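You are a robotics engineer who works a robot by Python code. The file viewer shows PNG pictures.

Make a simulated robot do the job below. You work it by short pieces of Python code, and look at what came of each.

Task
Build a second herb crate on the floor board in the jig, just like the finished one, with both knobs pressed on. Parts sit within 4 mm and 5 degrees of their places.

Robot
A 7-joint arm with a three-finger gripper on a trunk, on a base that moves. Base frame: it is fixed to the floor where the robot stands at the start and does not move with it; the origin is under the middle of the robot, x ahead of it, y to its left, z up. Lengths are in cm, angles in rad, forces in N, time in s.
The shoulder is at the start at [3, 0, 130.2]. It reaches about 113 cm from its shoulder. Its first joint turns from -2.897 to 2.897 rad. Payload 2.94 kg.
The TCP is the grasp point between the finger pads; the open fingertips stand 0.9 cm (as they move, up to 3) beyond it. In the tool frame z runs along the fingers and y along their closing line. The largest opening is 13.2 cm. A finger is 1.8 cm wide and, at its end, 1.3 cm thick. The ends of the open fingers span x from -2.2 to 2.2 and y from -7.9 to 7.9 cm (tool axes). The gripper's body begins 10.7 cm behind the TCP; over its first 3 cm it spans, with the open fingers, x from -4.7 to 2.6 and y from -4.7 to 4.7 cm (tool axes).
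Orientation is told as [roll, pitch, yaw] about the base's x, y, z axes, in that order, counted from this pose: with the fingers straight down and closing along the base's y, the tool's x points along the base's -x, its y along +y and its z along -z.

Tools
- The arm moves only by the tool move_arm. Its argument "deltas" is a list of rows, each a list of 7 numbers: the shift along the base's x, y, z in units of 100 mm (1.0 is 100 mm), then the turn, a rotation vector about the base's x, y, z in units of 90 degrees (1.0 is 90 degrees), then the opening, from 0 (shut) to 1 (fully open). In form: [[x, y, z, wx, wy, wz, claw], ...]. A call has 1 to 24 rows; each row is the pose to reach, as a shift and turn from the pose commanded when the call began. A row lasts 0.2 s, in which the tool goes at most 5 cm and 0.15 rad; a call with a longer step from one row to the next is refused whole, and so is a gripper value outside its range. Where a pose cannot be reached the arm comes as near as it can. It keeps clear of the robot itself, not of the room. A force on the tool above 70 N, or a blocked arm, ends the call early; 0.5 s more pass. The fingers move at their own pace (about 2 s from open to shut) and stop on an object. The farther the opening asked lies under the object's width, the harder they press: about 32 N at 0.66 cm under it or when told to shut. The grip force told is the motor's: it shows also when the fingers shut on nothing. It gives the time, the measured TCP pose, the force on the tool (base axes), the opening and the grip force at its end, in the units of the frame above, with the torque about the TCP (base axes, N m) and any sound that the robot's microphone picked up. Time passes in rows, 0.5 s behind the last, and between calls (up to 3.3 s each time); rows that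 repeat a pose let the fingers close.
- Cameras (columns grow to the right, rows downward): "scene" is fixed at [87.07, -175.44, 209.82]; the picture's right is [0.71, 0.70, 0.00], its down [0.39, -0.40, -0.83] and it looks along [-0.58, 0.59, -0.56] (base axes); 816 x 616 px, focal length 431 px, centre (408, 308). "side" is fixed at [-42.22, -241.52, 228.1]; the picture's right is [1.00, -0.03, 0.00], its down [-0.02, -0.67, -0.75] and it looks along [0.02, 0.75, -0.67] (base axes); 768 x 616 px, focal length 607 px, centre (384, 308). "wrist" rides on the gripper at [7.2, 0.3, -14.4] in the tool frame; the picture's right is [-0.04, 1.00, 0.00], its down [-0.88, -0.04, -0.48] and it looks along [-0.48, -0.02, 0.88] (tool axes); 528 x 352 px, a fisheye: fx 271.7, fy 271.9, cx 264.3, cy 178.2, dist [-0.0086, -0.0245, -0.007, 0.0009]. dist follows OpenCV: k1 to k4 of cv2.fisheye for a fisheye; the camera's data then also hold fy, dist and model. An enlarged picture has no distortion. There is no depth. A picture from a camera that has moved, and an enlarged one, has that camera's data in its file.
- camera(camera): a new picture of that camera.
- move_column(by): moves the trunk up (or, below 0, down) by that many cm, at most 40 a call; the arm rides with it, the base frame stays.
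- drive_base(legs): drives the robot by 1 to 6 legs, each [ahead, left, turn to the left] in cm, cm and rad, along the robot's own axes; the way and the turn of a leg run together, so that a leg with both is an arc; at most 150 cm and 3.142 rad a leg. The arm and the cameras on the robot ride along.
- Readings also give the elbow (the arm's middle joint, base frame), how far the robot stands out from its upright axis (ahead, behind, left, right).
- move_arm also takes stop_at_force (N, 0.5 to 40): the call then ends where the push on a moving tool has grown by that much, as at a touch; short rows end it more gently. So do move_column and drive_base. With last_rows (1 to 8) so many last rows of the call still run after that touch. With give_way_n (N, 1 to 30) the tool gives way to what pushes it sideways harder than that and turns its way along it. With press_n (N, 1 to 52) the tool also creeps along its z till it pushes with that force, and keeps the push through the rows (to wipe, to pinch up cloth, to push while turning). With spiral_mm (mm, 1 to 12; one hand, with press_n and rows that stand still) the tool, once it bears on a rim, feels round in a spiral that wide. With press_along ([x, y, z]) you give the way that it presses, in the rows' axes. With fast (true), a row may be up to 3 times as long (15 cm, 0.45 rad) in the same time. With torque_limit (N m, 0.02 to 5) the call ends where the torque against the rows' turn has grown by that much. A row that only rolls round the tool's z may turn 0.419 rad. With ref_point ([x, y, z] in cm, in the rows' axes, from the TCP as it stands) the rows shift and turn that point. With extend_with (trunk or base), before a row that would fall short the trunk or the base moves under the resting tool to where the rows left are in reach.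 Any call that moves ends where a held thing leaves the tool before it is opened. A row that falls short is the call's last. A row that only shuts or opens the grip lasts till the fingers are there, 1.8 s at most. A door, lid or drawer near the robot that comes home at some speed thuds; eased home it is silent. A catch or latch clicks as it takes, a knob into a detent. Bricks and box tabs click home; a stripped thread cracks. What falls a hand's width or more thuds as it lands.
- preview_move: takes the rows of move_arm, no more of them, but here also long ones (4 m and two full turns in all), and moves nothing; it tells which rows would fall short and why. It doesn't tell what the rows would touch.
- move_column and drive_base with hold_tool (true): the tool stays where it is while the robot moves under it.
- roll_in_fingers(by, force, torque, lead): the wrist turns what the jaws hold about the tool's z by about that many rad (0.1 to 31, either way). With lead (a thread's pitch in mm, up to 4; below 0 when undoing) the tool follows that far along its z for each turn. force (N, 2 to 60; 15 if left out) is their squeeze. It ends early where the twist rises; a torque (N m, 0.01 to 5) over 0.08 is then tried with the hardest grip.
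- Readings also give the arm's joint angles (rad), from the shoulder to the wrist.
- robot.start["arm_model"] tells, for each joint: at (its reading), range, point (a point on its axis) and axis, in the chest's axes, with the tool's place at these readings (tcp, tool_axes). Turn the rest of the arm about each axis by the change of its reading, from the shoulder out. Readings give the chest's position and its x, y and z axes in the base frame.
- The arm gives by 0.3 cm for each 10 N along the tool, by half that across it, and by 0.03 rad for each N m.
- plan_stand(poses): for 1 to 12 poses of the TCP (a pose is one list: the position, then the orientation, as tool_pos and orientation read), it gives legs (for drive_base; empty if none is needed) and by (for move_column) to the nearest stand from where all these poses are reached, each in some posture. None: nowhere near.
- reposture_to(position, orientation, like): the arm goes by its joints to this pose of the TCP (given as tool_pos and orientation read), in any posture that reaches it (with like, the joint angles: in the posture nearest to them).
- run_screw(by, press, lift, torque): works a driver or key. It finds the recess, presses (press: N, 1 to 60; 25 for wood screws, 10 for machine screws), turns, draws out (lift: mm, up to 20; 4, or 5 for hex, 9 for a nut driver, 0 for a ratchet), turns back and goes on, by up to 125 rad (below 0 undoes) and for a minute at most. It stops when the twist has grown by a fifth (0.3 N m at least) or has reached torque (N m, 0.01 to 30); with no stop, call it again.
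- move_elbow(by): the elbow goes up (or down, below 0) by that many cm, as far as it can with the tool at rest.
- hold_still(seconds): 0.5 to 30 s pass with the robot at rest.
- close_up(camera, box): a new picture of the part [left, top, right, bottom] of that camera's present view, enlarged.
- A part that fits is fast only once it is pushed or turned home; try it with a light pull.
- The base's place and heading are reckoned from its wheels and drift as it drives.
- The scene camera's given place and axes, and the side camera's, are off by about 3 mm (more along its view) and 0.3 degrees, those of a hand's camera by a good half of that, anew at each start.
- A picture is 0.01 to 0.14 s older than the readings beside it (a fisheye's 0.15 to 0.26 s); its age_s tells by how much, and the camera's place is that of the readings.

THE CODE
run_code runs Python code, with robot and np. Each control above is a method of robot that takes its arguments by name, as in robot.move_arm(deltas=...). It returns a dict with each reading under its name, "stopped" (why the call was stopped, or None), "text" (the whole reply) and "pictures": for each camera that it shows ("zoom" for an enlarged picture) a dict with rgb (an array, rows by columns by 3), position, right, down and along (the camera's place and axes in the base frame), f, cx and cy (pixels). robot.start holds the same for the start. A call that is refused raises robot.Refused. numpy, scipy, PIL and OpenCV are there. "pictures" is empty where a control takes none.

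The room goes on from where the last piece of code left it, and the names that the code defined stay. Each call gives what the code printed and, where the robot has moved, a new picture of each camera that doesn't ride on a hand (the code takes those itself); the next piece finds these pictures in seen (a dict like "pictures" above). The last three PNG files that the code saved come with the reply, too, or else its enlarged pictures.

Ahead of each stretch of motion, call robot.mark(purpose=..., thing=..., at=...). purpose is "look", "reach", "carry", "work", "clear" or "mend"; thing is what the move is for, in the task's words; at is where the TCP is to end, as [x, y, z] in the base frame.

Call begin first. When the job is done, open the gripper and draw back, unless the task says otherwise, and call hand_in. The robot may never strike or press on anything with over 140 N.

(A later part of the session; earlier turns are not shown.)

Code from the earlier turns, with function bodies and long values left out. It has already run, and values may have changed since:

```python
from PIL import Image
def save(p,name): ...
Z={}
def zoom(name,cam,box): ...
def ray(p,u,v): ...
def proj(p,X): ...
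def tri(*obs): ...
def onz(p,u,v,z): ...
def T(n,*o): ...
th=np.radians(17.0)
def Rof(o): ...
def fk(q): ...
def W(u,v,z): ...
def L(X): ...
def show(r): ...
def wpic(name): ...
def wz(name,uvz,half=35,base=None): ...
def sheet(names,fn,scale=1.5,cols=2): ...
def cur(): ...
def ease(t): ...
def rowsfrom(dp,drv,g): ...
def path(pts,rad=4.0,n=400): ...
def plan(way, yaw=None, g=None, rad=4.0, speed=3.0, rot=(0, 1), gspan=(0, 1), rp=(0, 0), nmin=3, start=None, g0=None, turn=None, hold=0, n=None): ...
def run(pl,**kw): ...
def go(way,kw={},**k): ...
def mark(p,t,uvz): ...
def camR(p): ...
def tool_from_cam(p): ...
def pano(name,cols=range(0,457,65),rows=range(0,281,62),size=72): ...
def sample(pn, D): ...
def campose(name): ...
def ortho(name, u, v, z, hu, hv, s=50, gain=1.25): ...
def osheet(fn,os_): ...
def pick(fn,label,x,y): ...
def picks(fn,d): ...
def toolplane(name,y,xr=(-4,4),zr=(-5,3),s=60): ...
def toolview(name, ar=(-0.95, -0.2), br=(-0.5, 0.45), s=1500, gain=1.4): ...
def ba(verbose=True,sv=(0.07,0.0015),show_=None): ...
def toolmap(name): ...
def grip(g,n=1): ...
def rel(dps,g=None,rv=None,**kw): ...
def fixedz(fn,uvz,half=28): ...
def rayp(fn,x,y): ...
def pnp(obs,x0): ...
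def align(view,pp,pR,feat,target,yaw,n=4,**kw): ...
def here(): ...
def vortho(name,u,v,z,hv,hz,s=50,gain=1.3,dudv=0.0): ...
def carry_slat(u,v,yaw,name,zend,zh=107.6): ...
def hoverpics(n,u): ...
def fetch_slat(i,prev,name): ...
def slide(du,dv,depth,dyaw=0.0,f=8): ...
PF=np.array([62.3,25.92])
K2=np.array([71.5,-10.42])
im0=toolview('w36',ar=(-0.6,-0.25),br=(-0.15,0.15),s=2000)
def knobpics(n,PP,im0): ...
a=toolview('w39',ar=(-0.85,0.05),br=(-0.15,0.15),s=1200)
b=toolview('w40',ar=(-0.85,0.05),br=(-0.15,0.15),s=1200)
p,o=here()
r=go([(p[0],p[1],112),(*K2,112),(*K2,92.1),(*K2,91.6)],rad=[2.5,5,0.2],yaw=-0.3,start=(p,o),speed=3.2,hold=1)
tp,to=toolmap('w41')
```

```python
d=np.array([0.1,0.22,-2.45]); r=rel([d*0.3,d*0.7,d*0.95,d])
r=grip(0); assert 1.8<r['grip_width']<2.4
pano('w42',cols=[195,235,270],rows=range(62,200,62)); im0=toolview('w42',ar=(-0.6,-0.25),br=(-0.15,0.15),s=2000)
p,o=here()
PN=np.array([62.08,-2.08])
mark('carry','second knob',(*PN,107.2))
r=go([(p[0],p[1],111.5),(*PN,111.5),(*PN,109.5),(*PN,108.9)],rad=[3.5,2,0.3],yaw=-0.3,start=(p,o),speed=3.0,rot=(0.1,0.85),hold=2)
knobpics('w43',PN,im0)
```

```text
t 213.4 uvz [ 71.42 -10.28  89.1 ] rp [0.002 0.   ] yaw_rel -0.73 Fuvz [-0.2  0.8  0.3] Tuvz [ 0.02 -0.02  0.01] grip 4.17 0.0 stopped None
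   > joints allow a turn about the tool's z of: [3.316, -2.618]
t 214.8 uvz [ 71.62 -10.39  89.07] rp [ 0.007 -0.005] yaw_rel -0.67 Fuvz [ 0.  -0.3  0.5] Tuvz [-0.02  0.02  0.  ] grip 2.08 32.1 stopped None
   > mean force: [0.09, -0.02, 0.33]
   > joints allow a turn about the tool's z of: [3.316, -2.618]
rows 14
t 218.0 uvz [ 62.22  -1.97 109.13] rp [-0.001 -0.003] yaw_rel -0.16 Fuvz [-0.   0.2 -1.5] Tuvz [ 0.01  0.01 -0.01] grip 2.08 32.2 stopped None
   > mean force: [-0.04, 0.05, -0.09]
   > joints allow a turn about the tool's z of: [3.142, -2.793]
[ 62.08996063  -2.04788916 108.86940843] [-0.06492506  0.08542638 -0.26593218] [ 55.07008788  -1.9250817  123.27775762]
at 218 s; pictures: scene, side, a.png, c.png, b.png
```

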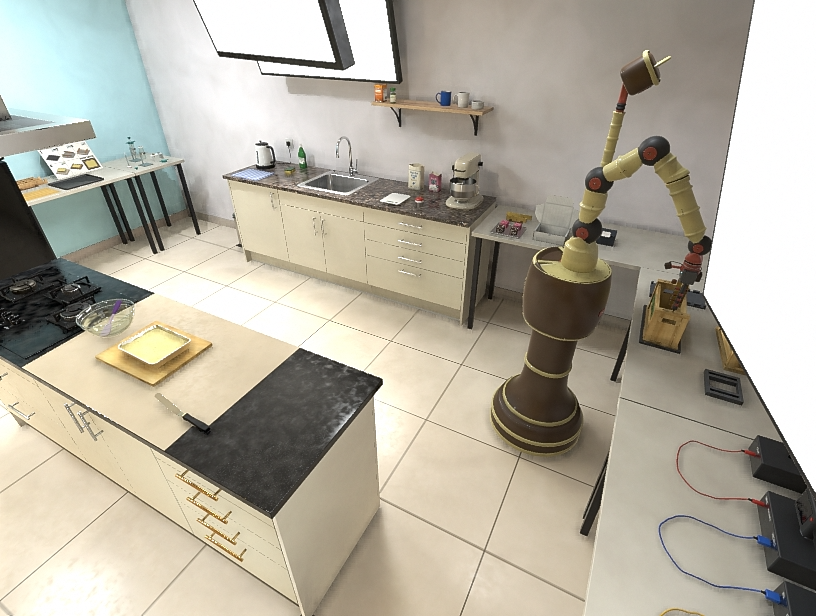

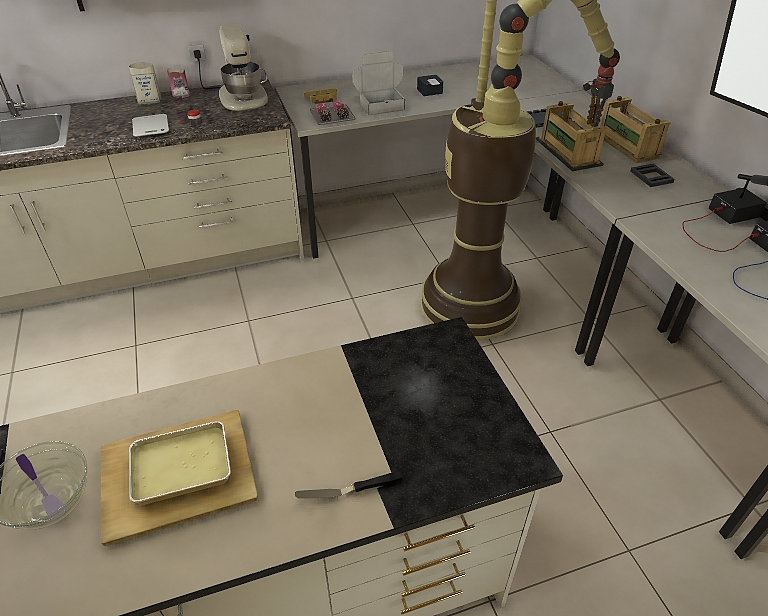

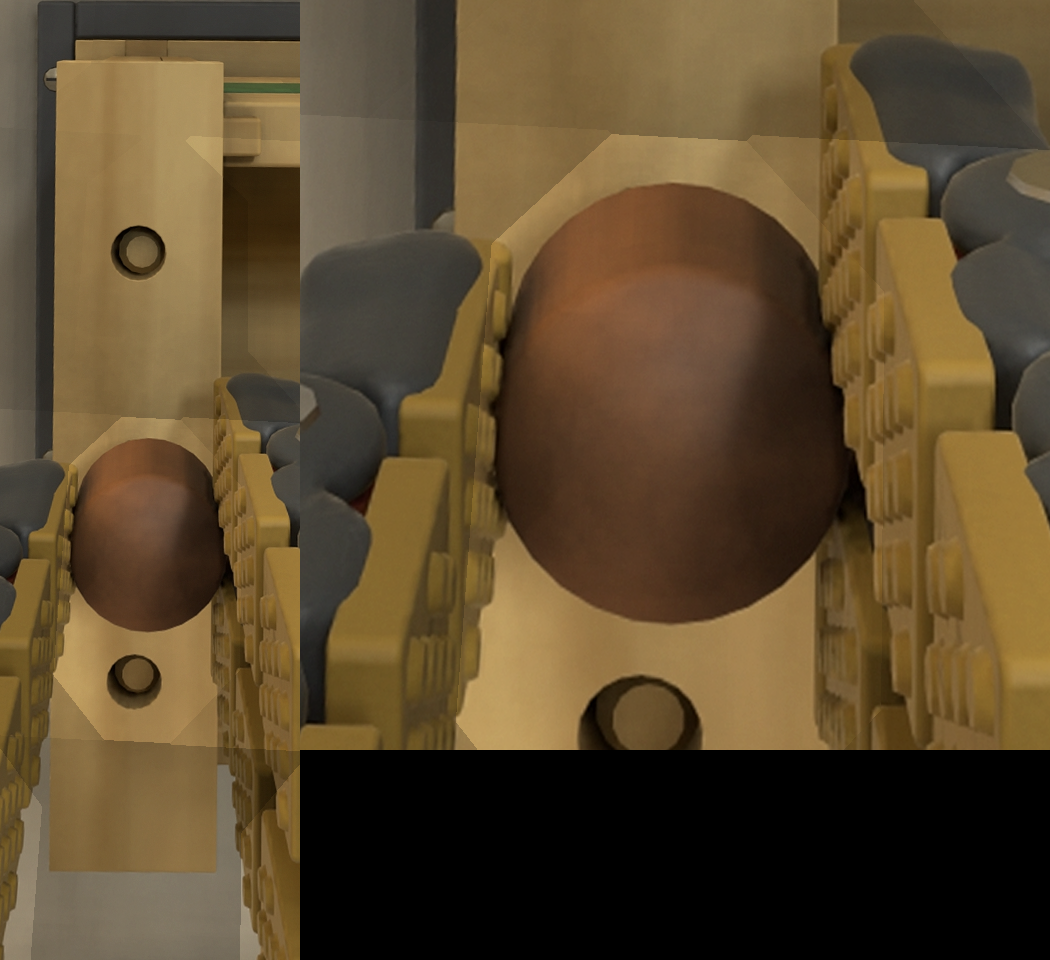

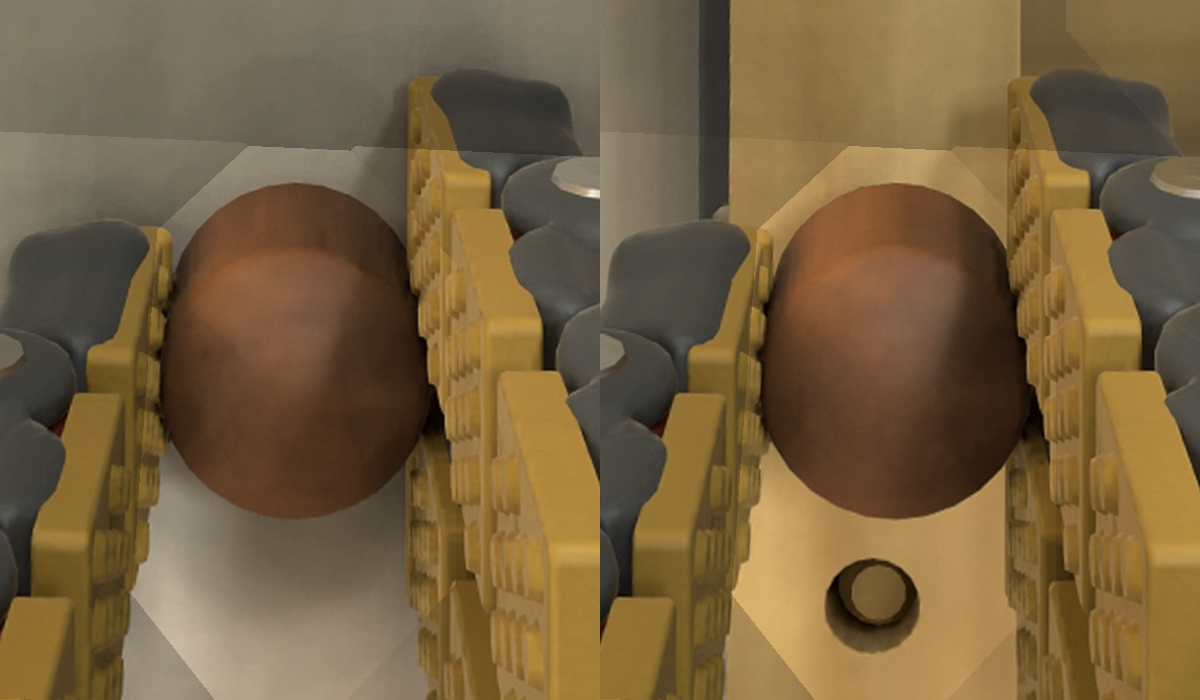

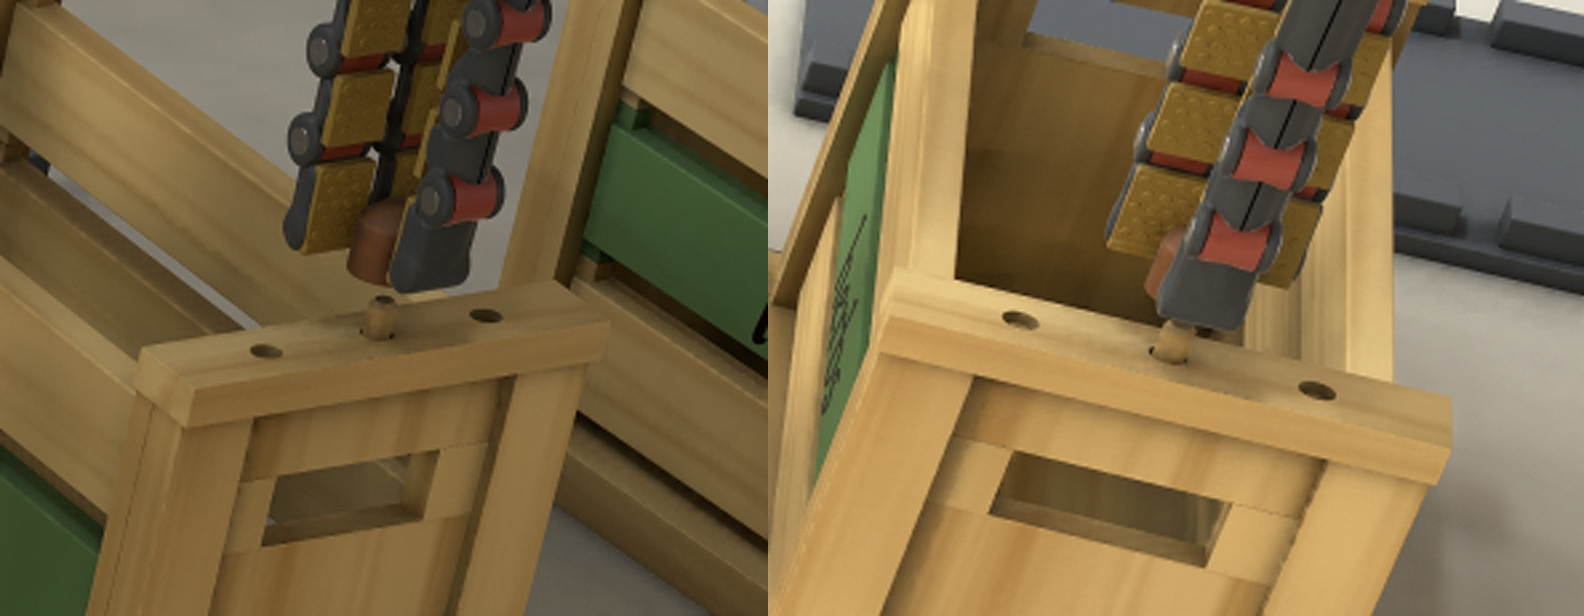

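```python
r=rel([(0.04,-0.11,-z) for z in (0.1,0.3,0.5,0.7,0.9,1.1,1.3,1.5,1.7,1.9,2.1)],stop_at_force=5)
knobpics('w44',PN,im0)
```

```text
t 220.8 uvz [ 62.23  -2.17 107.29] rp [-0.001 -0.003] yaw_rel -0.16 Fuvz [-0.6  0.5  1.5] Tuvz [ 0.01 -0.02 -0.02] grip 2.08 32.0 stopped stopped in row 11: the force on the tool changed by as much as was asked; the commanded pose now lies on the row's line, as far along as the tool got
   > joints allow a turn about the tool's z of: [3.142, -2.793]
   > heard: snap
   > stopped in row 11: the force on the tool changed by as much as was asked; the commanded pose now lies on the row's line, as far along as the tool got
[ 62.19869477  -2.07169841 107.23814651] [-0.0325412  -0.14389338 -0.22163621] [ 55.12177935  -1.96161452 121.61825166]
at 221 s; pictures: scene, side, a.png, c.png, b.png
```

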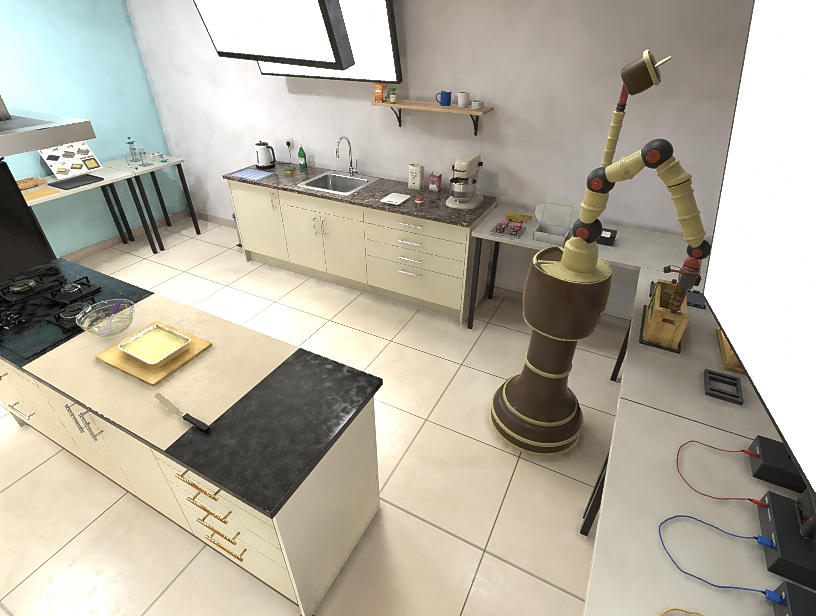

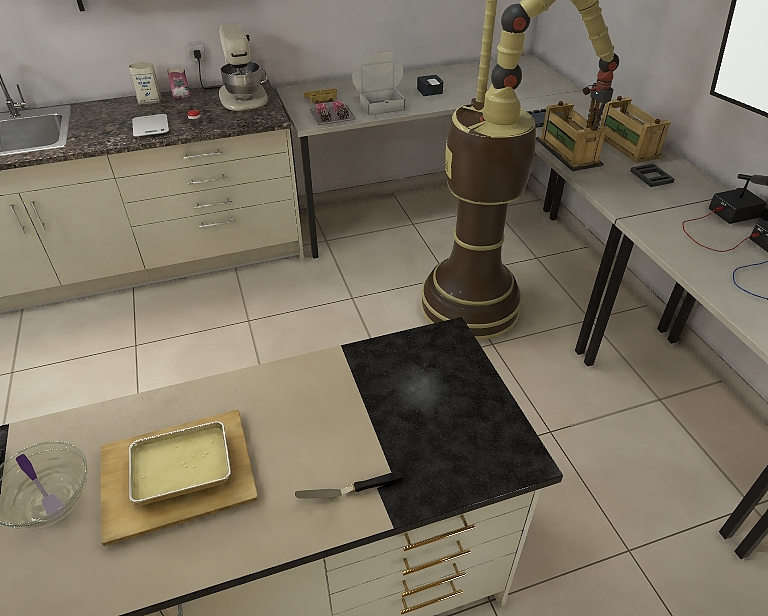

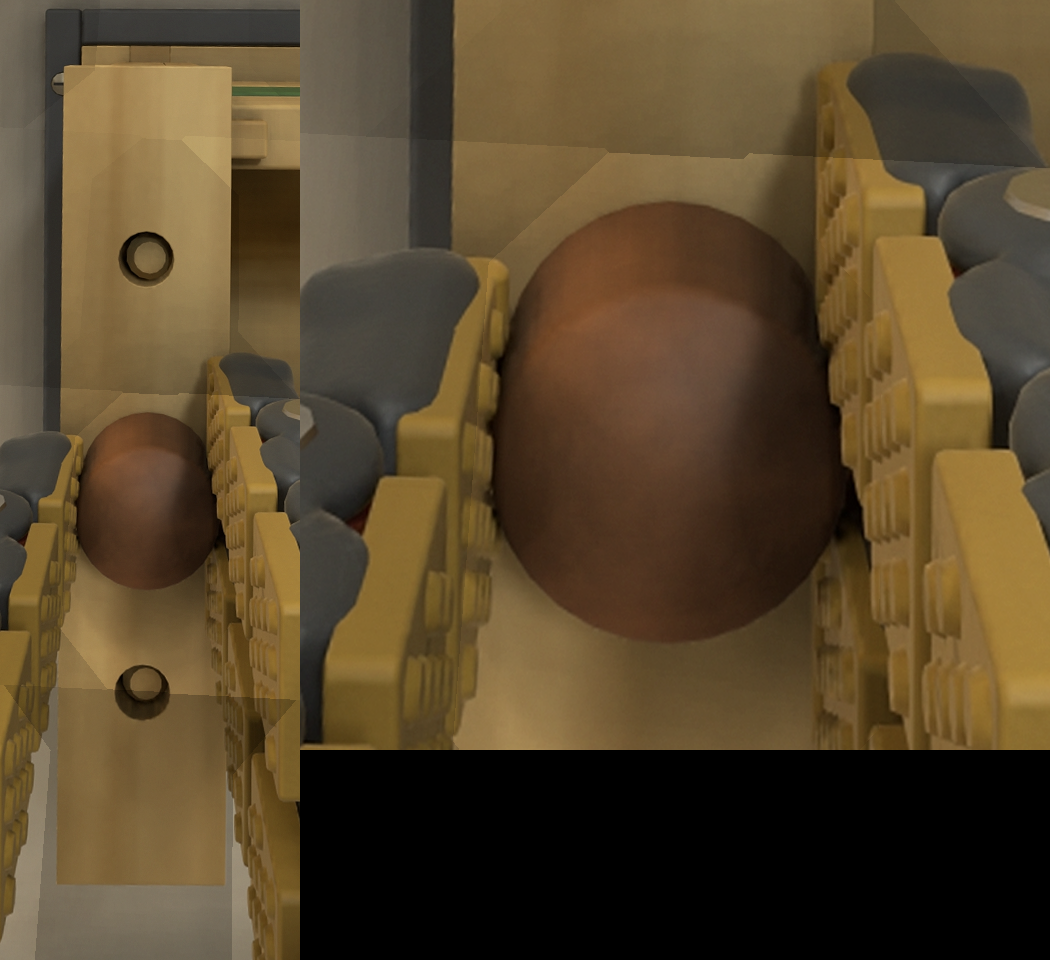

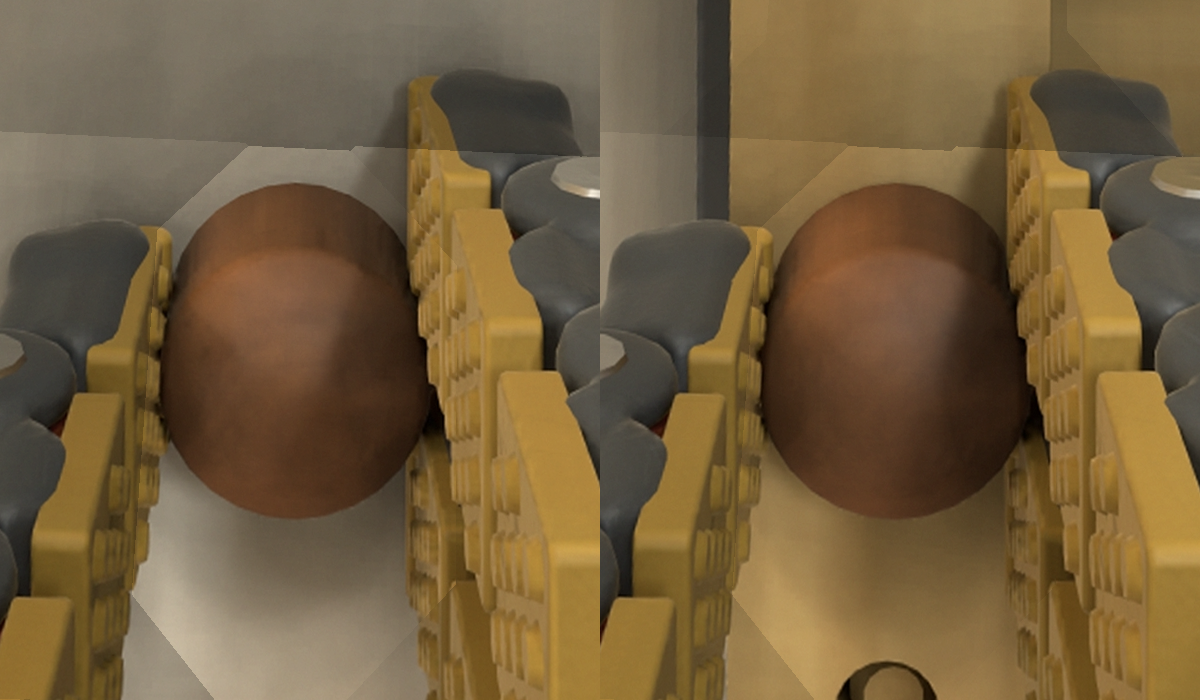

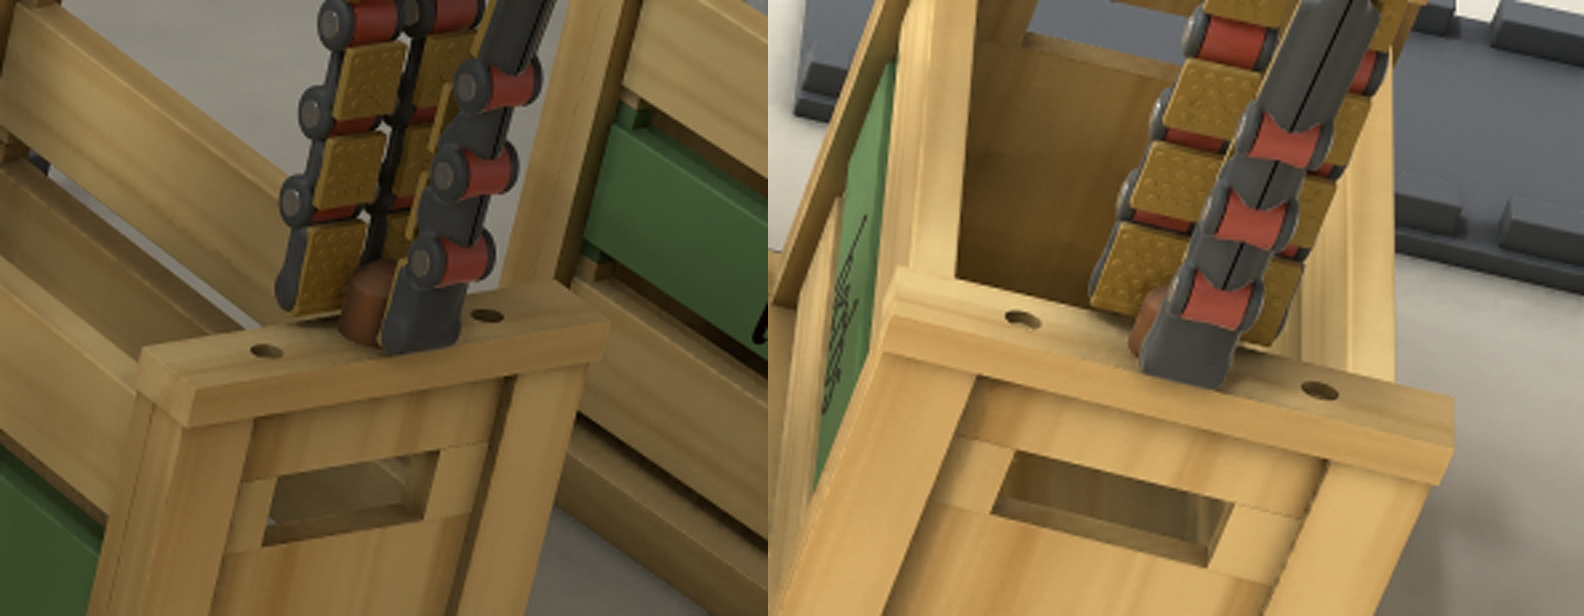

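```python
p,o=here()
mark('work','second knob',(p[0],p[1],107.2))
r=rel([(0,0,-z) for z in (0.2,0.4,0.6,0.8,1.0)],stop_at_force=18)
fixedz('a',(*PN,96),24)
r=rel([(0,0,z) for z in (0.12,0.25,0.35)],stop_at_force=4)
fixedz('b',(*PN,96),24)
```

```text
t 222.3 uvz [ 62.15  -2.19 107.22] rp [-0.001 -0.001] yaw_rel -0.16 Fuvz [-1.3  0.4  2.3] Tuvz [-0.04  0.01 -0.02] grip 2.08 31.7 stopped stopped in row 5: the force on the tool changed by as much as was asked; the commanded pose now lies on the row's line, as far along as the tool got
   > joints allow a turn about the tool's z of: [3.142, -2.793]
   > stopped in row 5: the force on the tool changed by as much as was asked; the commanded pose now lies on the row's line, as far along as the tool got
t 223.3 uvz [ 62.2   -2.02 107.56] rp [-0.004  0.001] yaw_rel -0.16 Fuvz [ 0.3  0.2 -2.2] Tuvz [-0.07  0.01  0.07] grip 2.08 31.4 stopped None
   > joints allow a turn about the tool's z of: [3.142, -2.793]
at 223 s; pictures: scene, side, a.png, b.png
```

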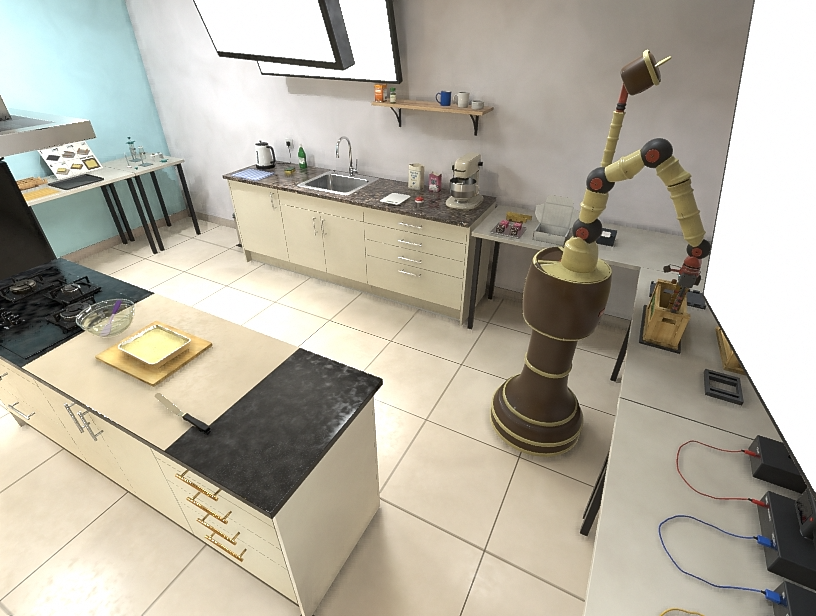

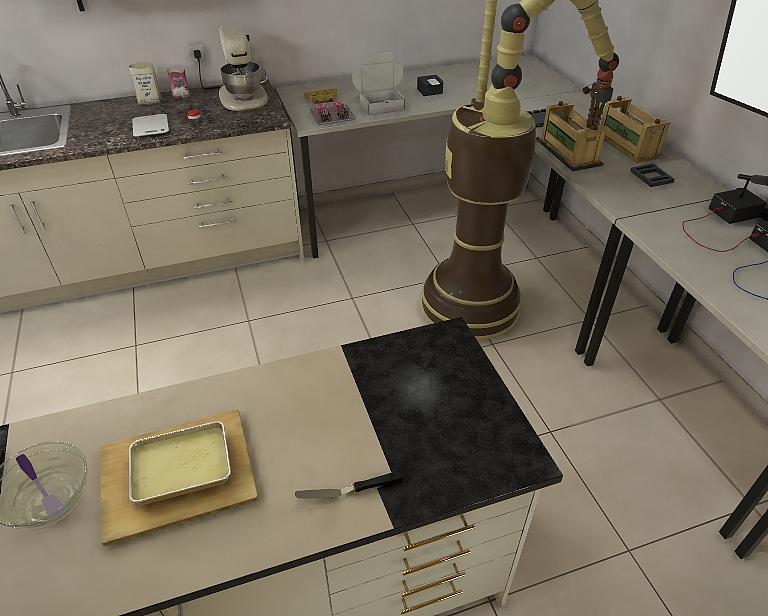

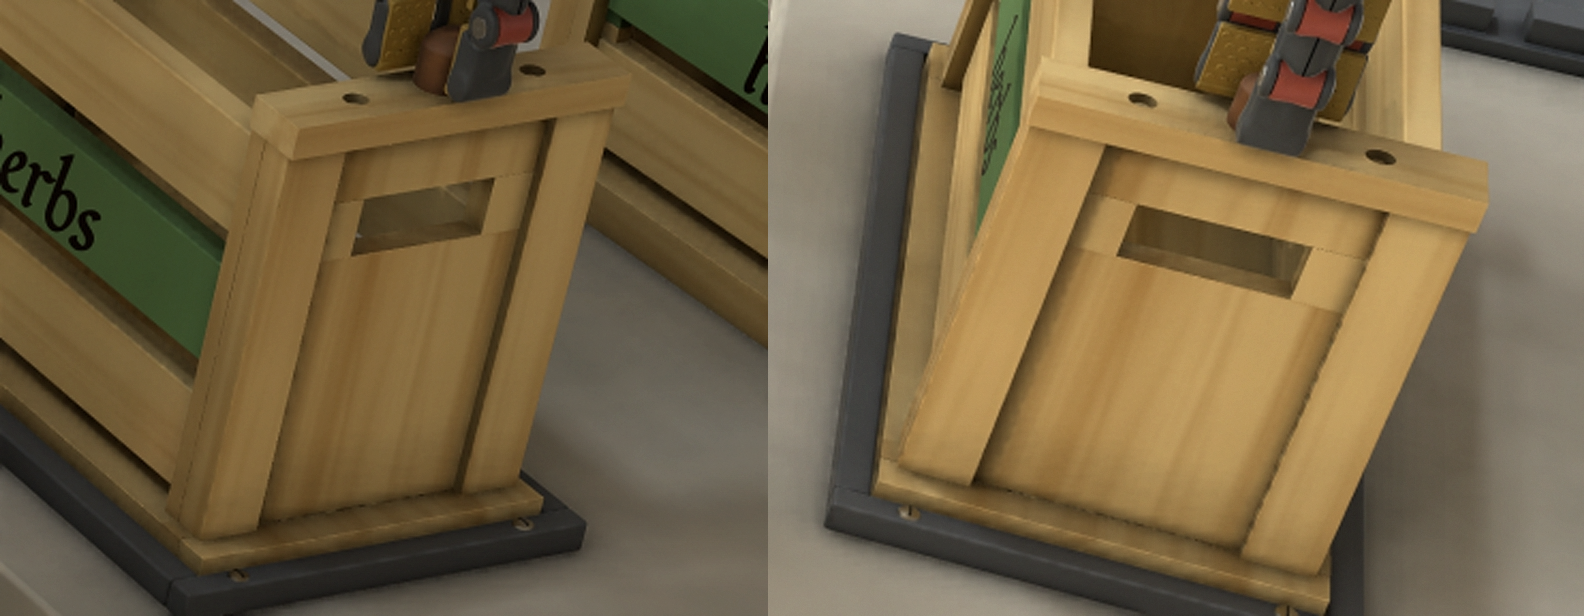

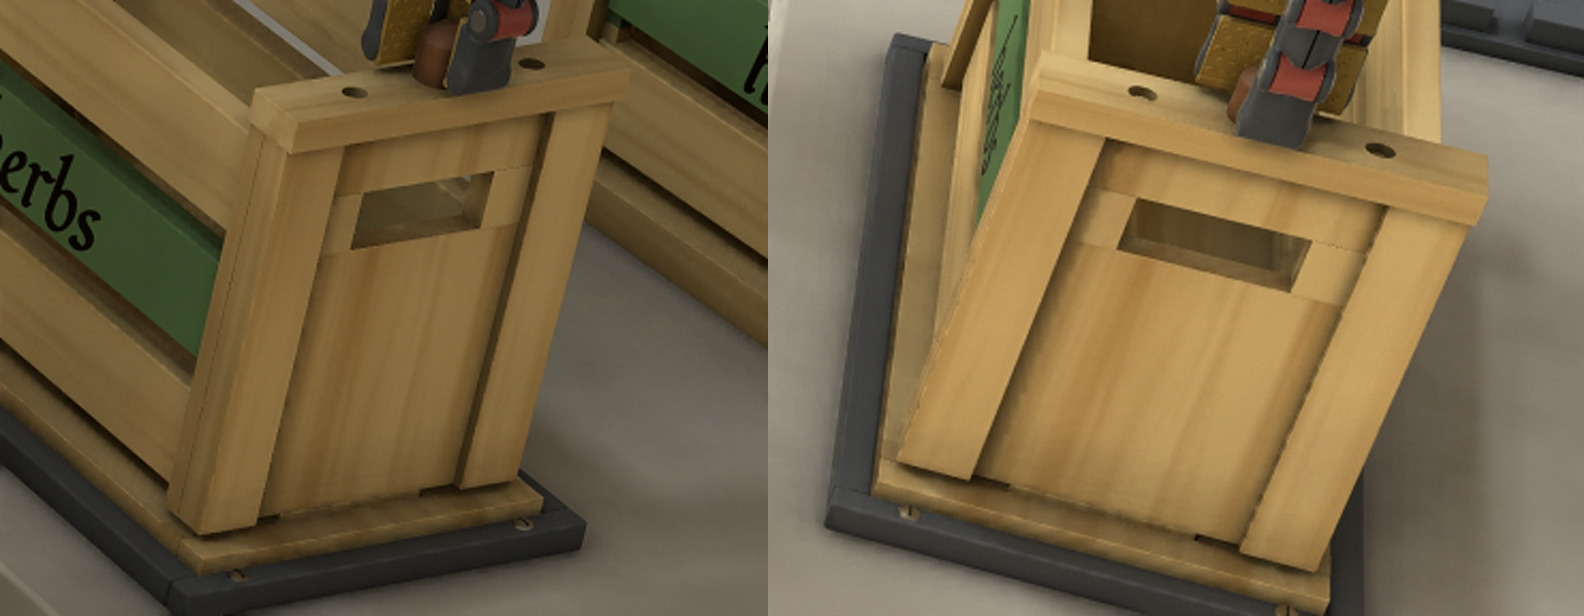

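```python
r=rel([(0,0,-z) for z in (0.2,0.4,0.6,0.8,1.0)],stop_at_force=8)
assert r['tool_pos'][2]<107.4
p,o=here()
mark('clear','second knob',(50,10,123))
r=grip(4.5)
r=go([(p[0],p[1],114),(50,10,123)],rad=[3],yaw=0,g=13.2,gspan=(0.15,1),start=(p,o),speed=2.6)
wpic('w45'); pano('w45',cols=[65,130,195,235,270,325,390],rows=range(62,281,62))
osheet('a',[ortho('w45',62.3,12,104.05,12,18,40)])
fixedz('b',(70,11,97),52)
```

```text
t 224.7 uvz [ 62.09  -2.22 107.34] rp [-0.003  0.002] yaw_rel -0.16 Fuvz [-2.   0.7  2.3] Tuvz [-0.04  0.02  0.01] grip 2.08 32.1 stopped stopped in row 5: the force on the tool changed by as much as was asked; the commanded pose now lies on the row's line, as far along as the tool got
   > joints allow a turn about the tool's z of: [3.142, -2.793]
   > stopped in row 5: the force on the tool changed by as much as was asked; the commanded pose now lies on the row's line, as far along as the tool got
t 225.7 uvz [ 62.08  -2.17 107.2 ] rp [-0.004  0.002] yaw_rel -0.16 Fuvz [-0.4  0.2  0.2] Tuvz [-0.   -0.01  0.01] grip 4.47 0.0 stopped None
   > mean force: [-0.12, 0.0, 0.92]
   > joints allow a turn about the tool's z of: [3.142, -2.793]
rows 10
t 228.1 uvz [ 50.03   9.89 122.75] rp [0. 0.] yaw_rel 0.25 Fuvz [ 0.1  0.2 -0.5] Tuvz [-0.03  0.01 -0.02] grip 13.17 0.1 stopped None
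   > joints allow a turn about the tool's z of: [2.793, -2.967]
at 228 s; pictures: scene, side, w45.png, a.png, b.png
```

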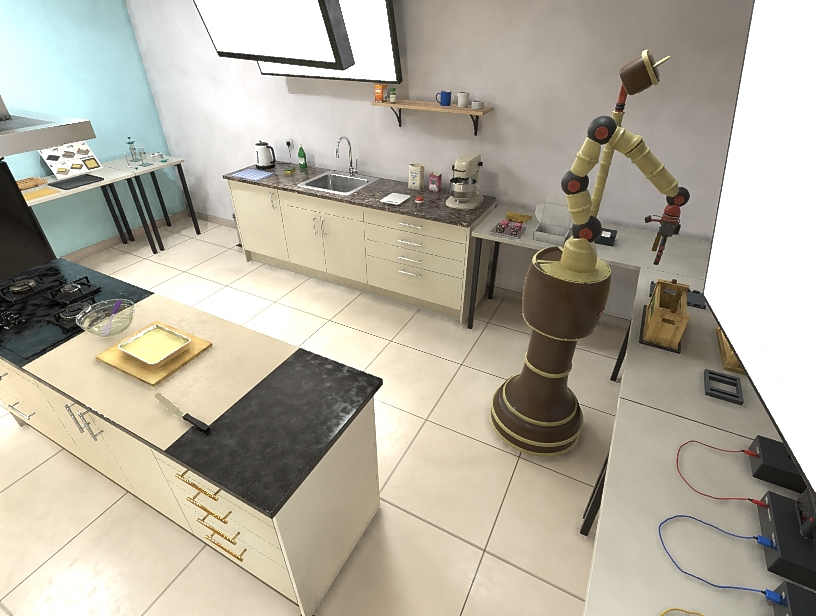

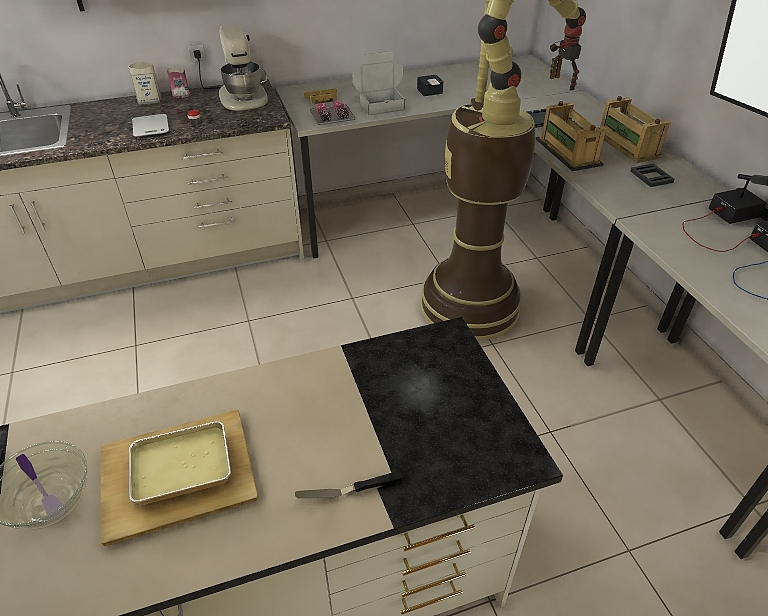

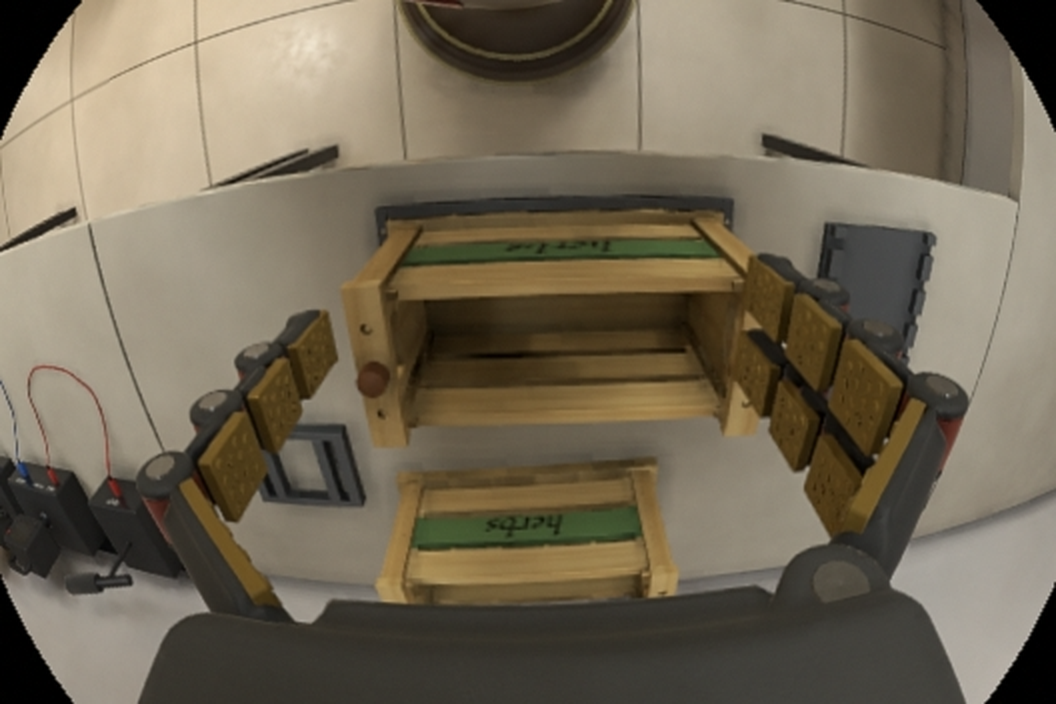

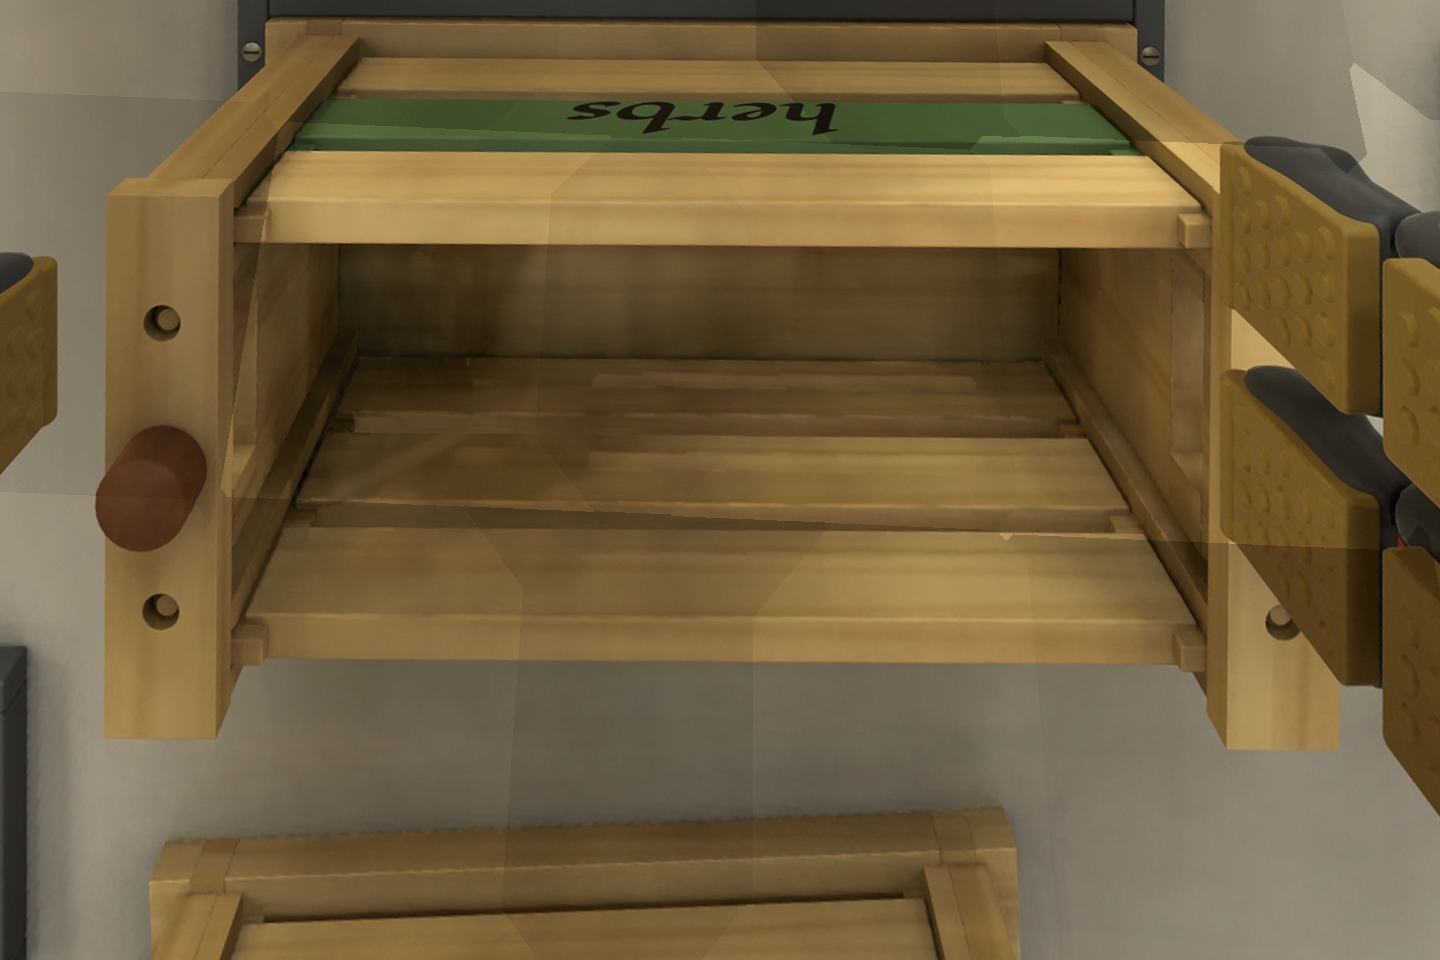

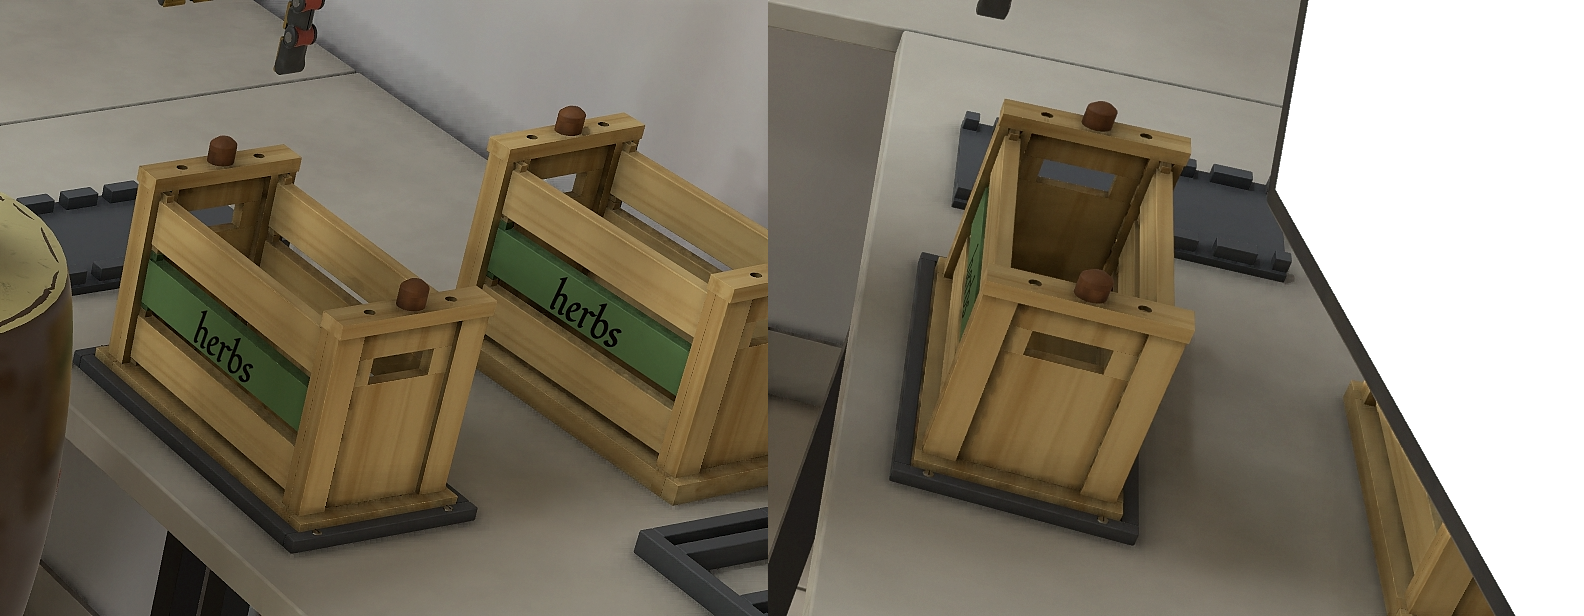

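```python
fixedz('a',(62.2,11,96),36)
z=robot.close_up(camera='side',box=[590,88,690,168])['pictures']['zoom']
Image.fromarray(np.hstack([Z['s_model']['rgb'],z['rgb']])).save('b.png')
ims=[]
for cam in('side','scene'):
    a=robot.start['pictures'][cam]['rgb'].astype(int); b=robot.camera(camera=cam)['pictures'][cam]['rgb'].astype(int); ims.append(np.clip(np.abs(a-b)*3,0,255).astype(np.uint8))
Image.fromarray(np.hstack(ims)).save('c.png')
```

```text
at 228 s; pictures: a.png, b.png, c.png
```

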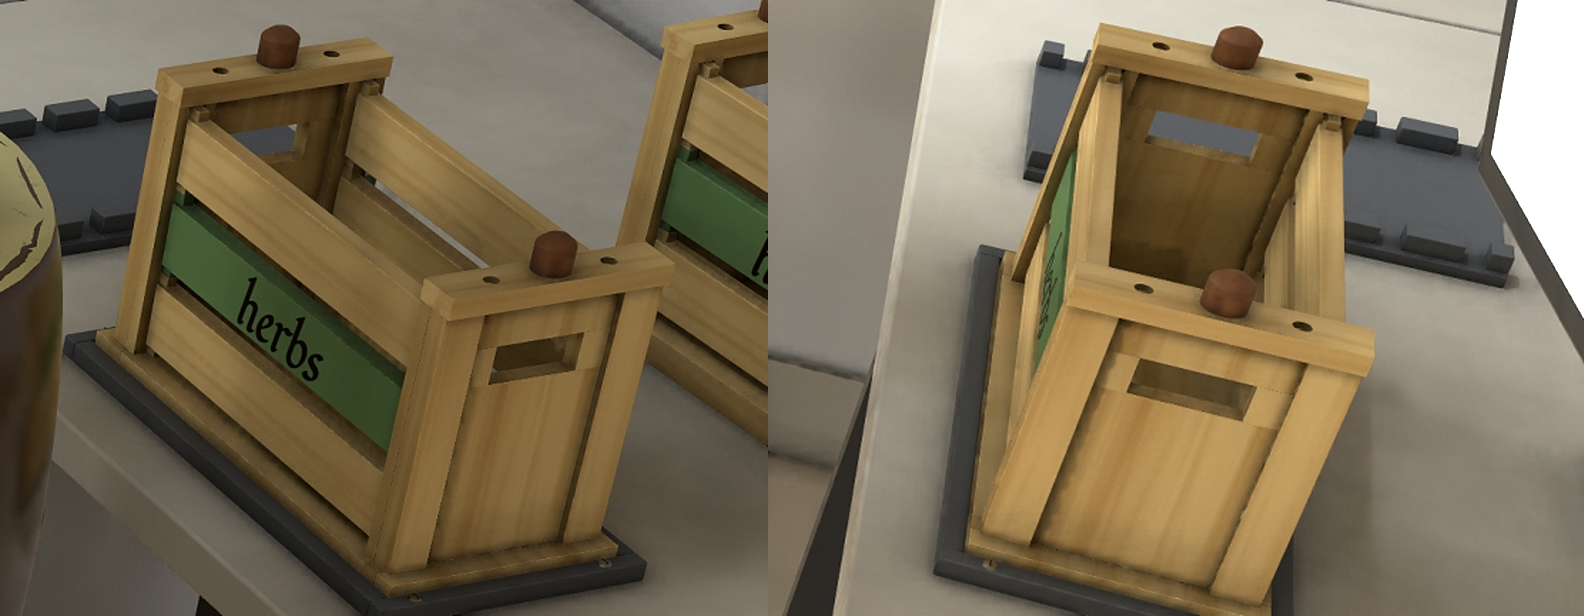

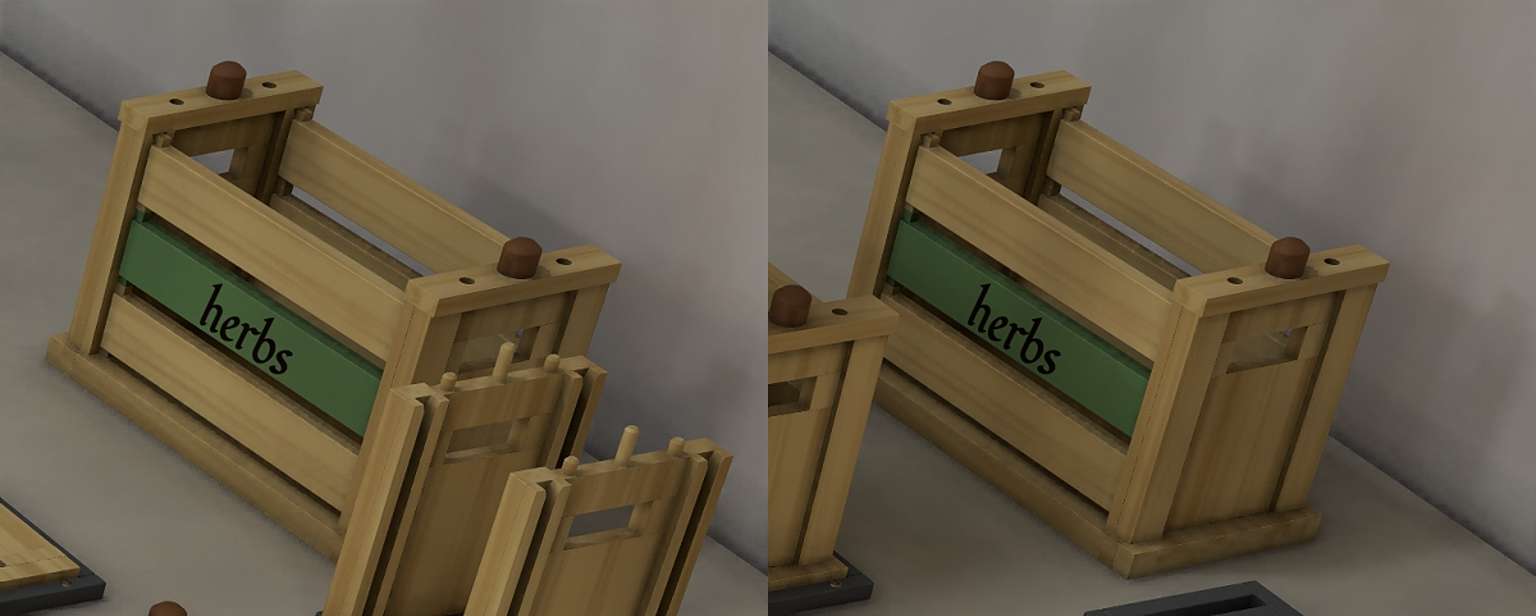

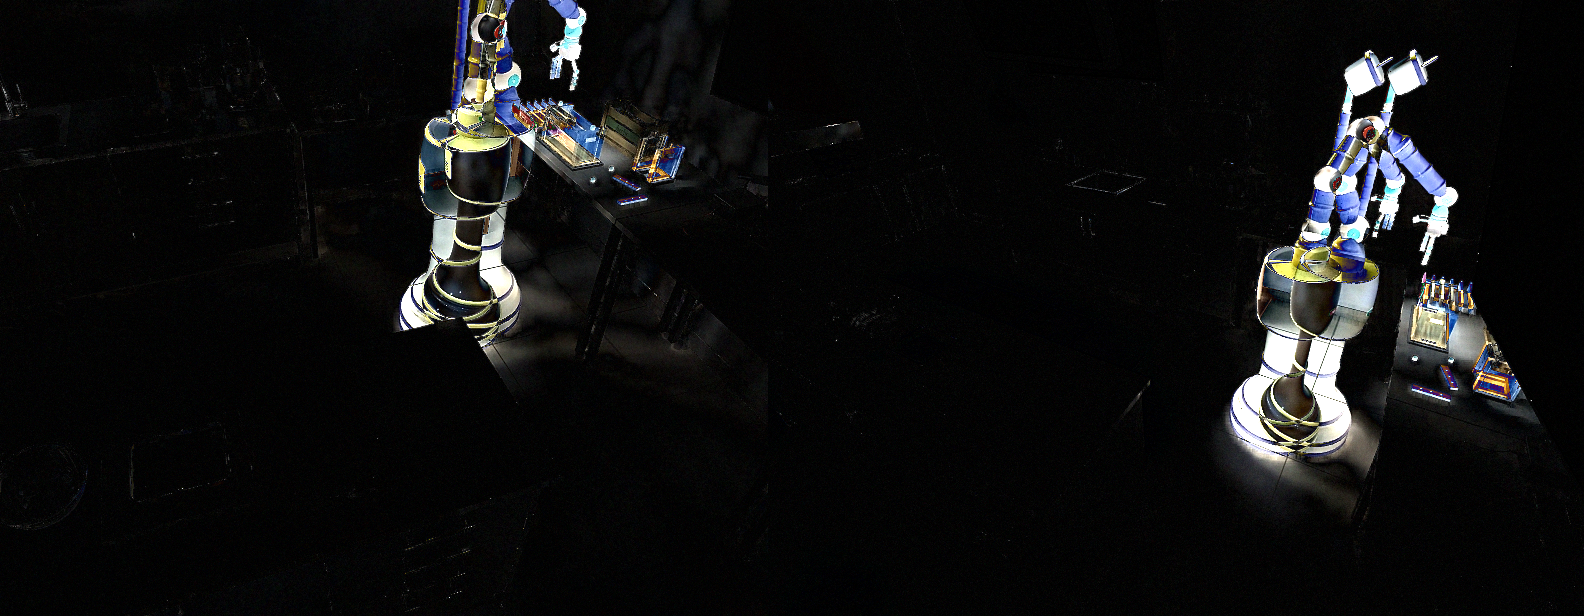

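Request:
hand_in()

```text
Handed in.
```

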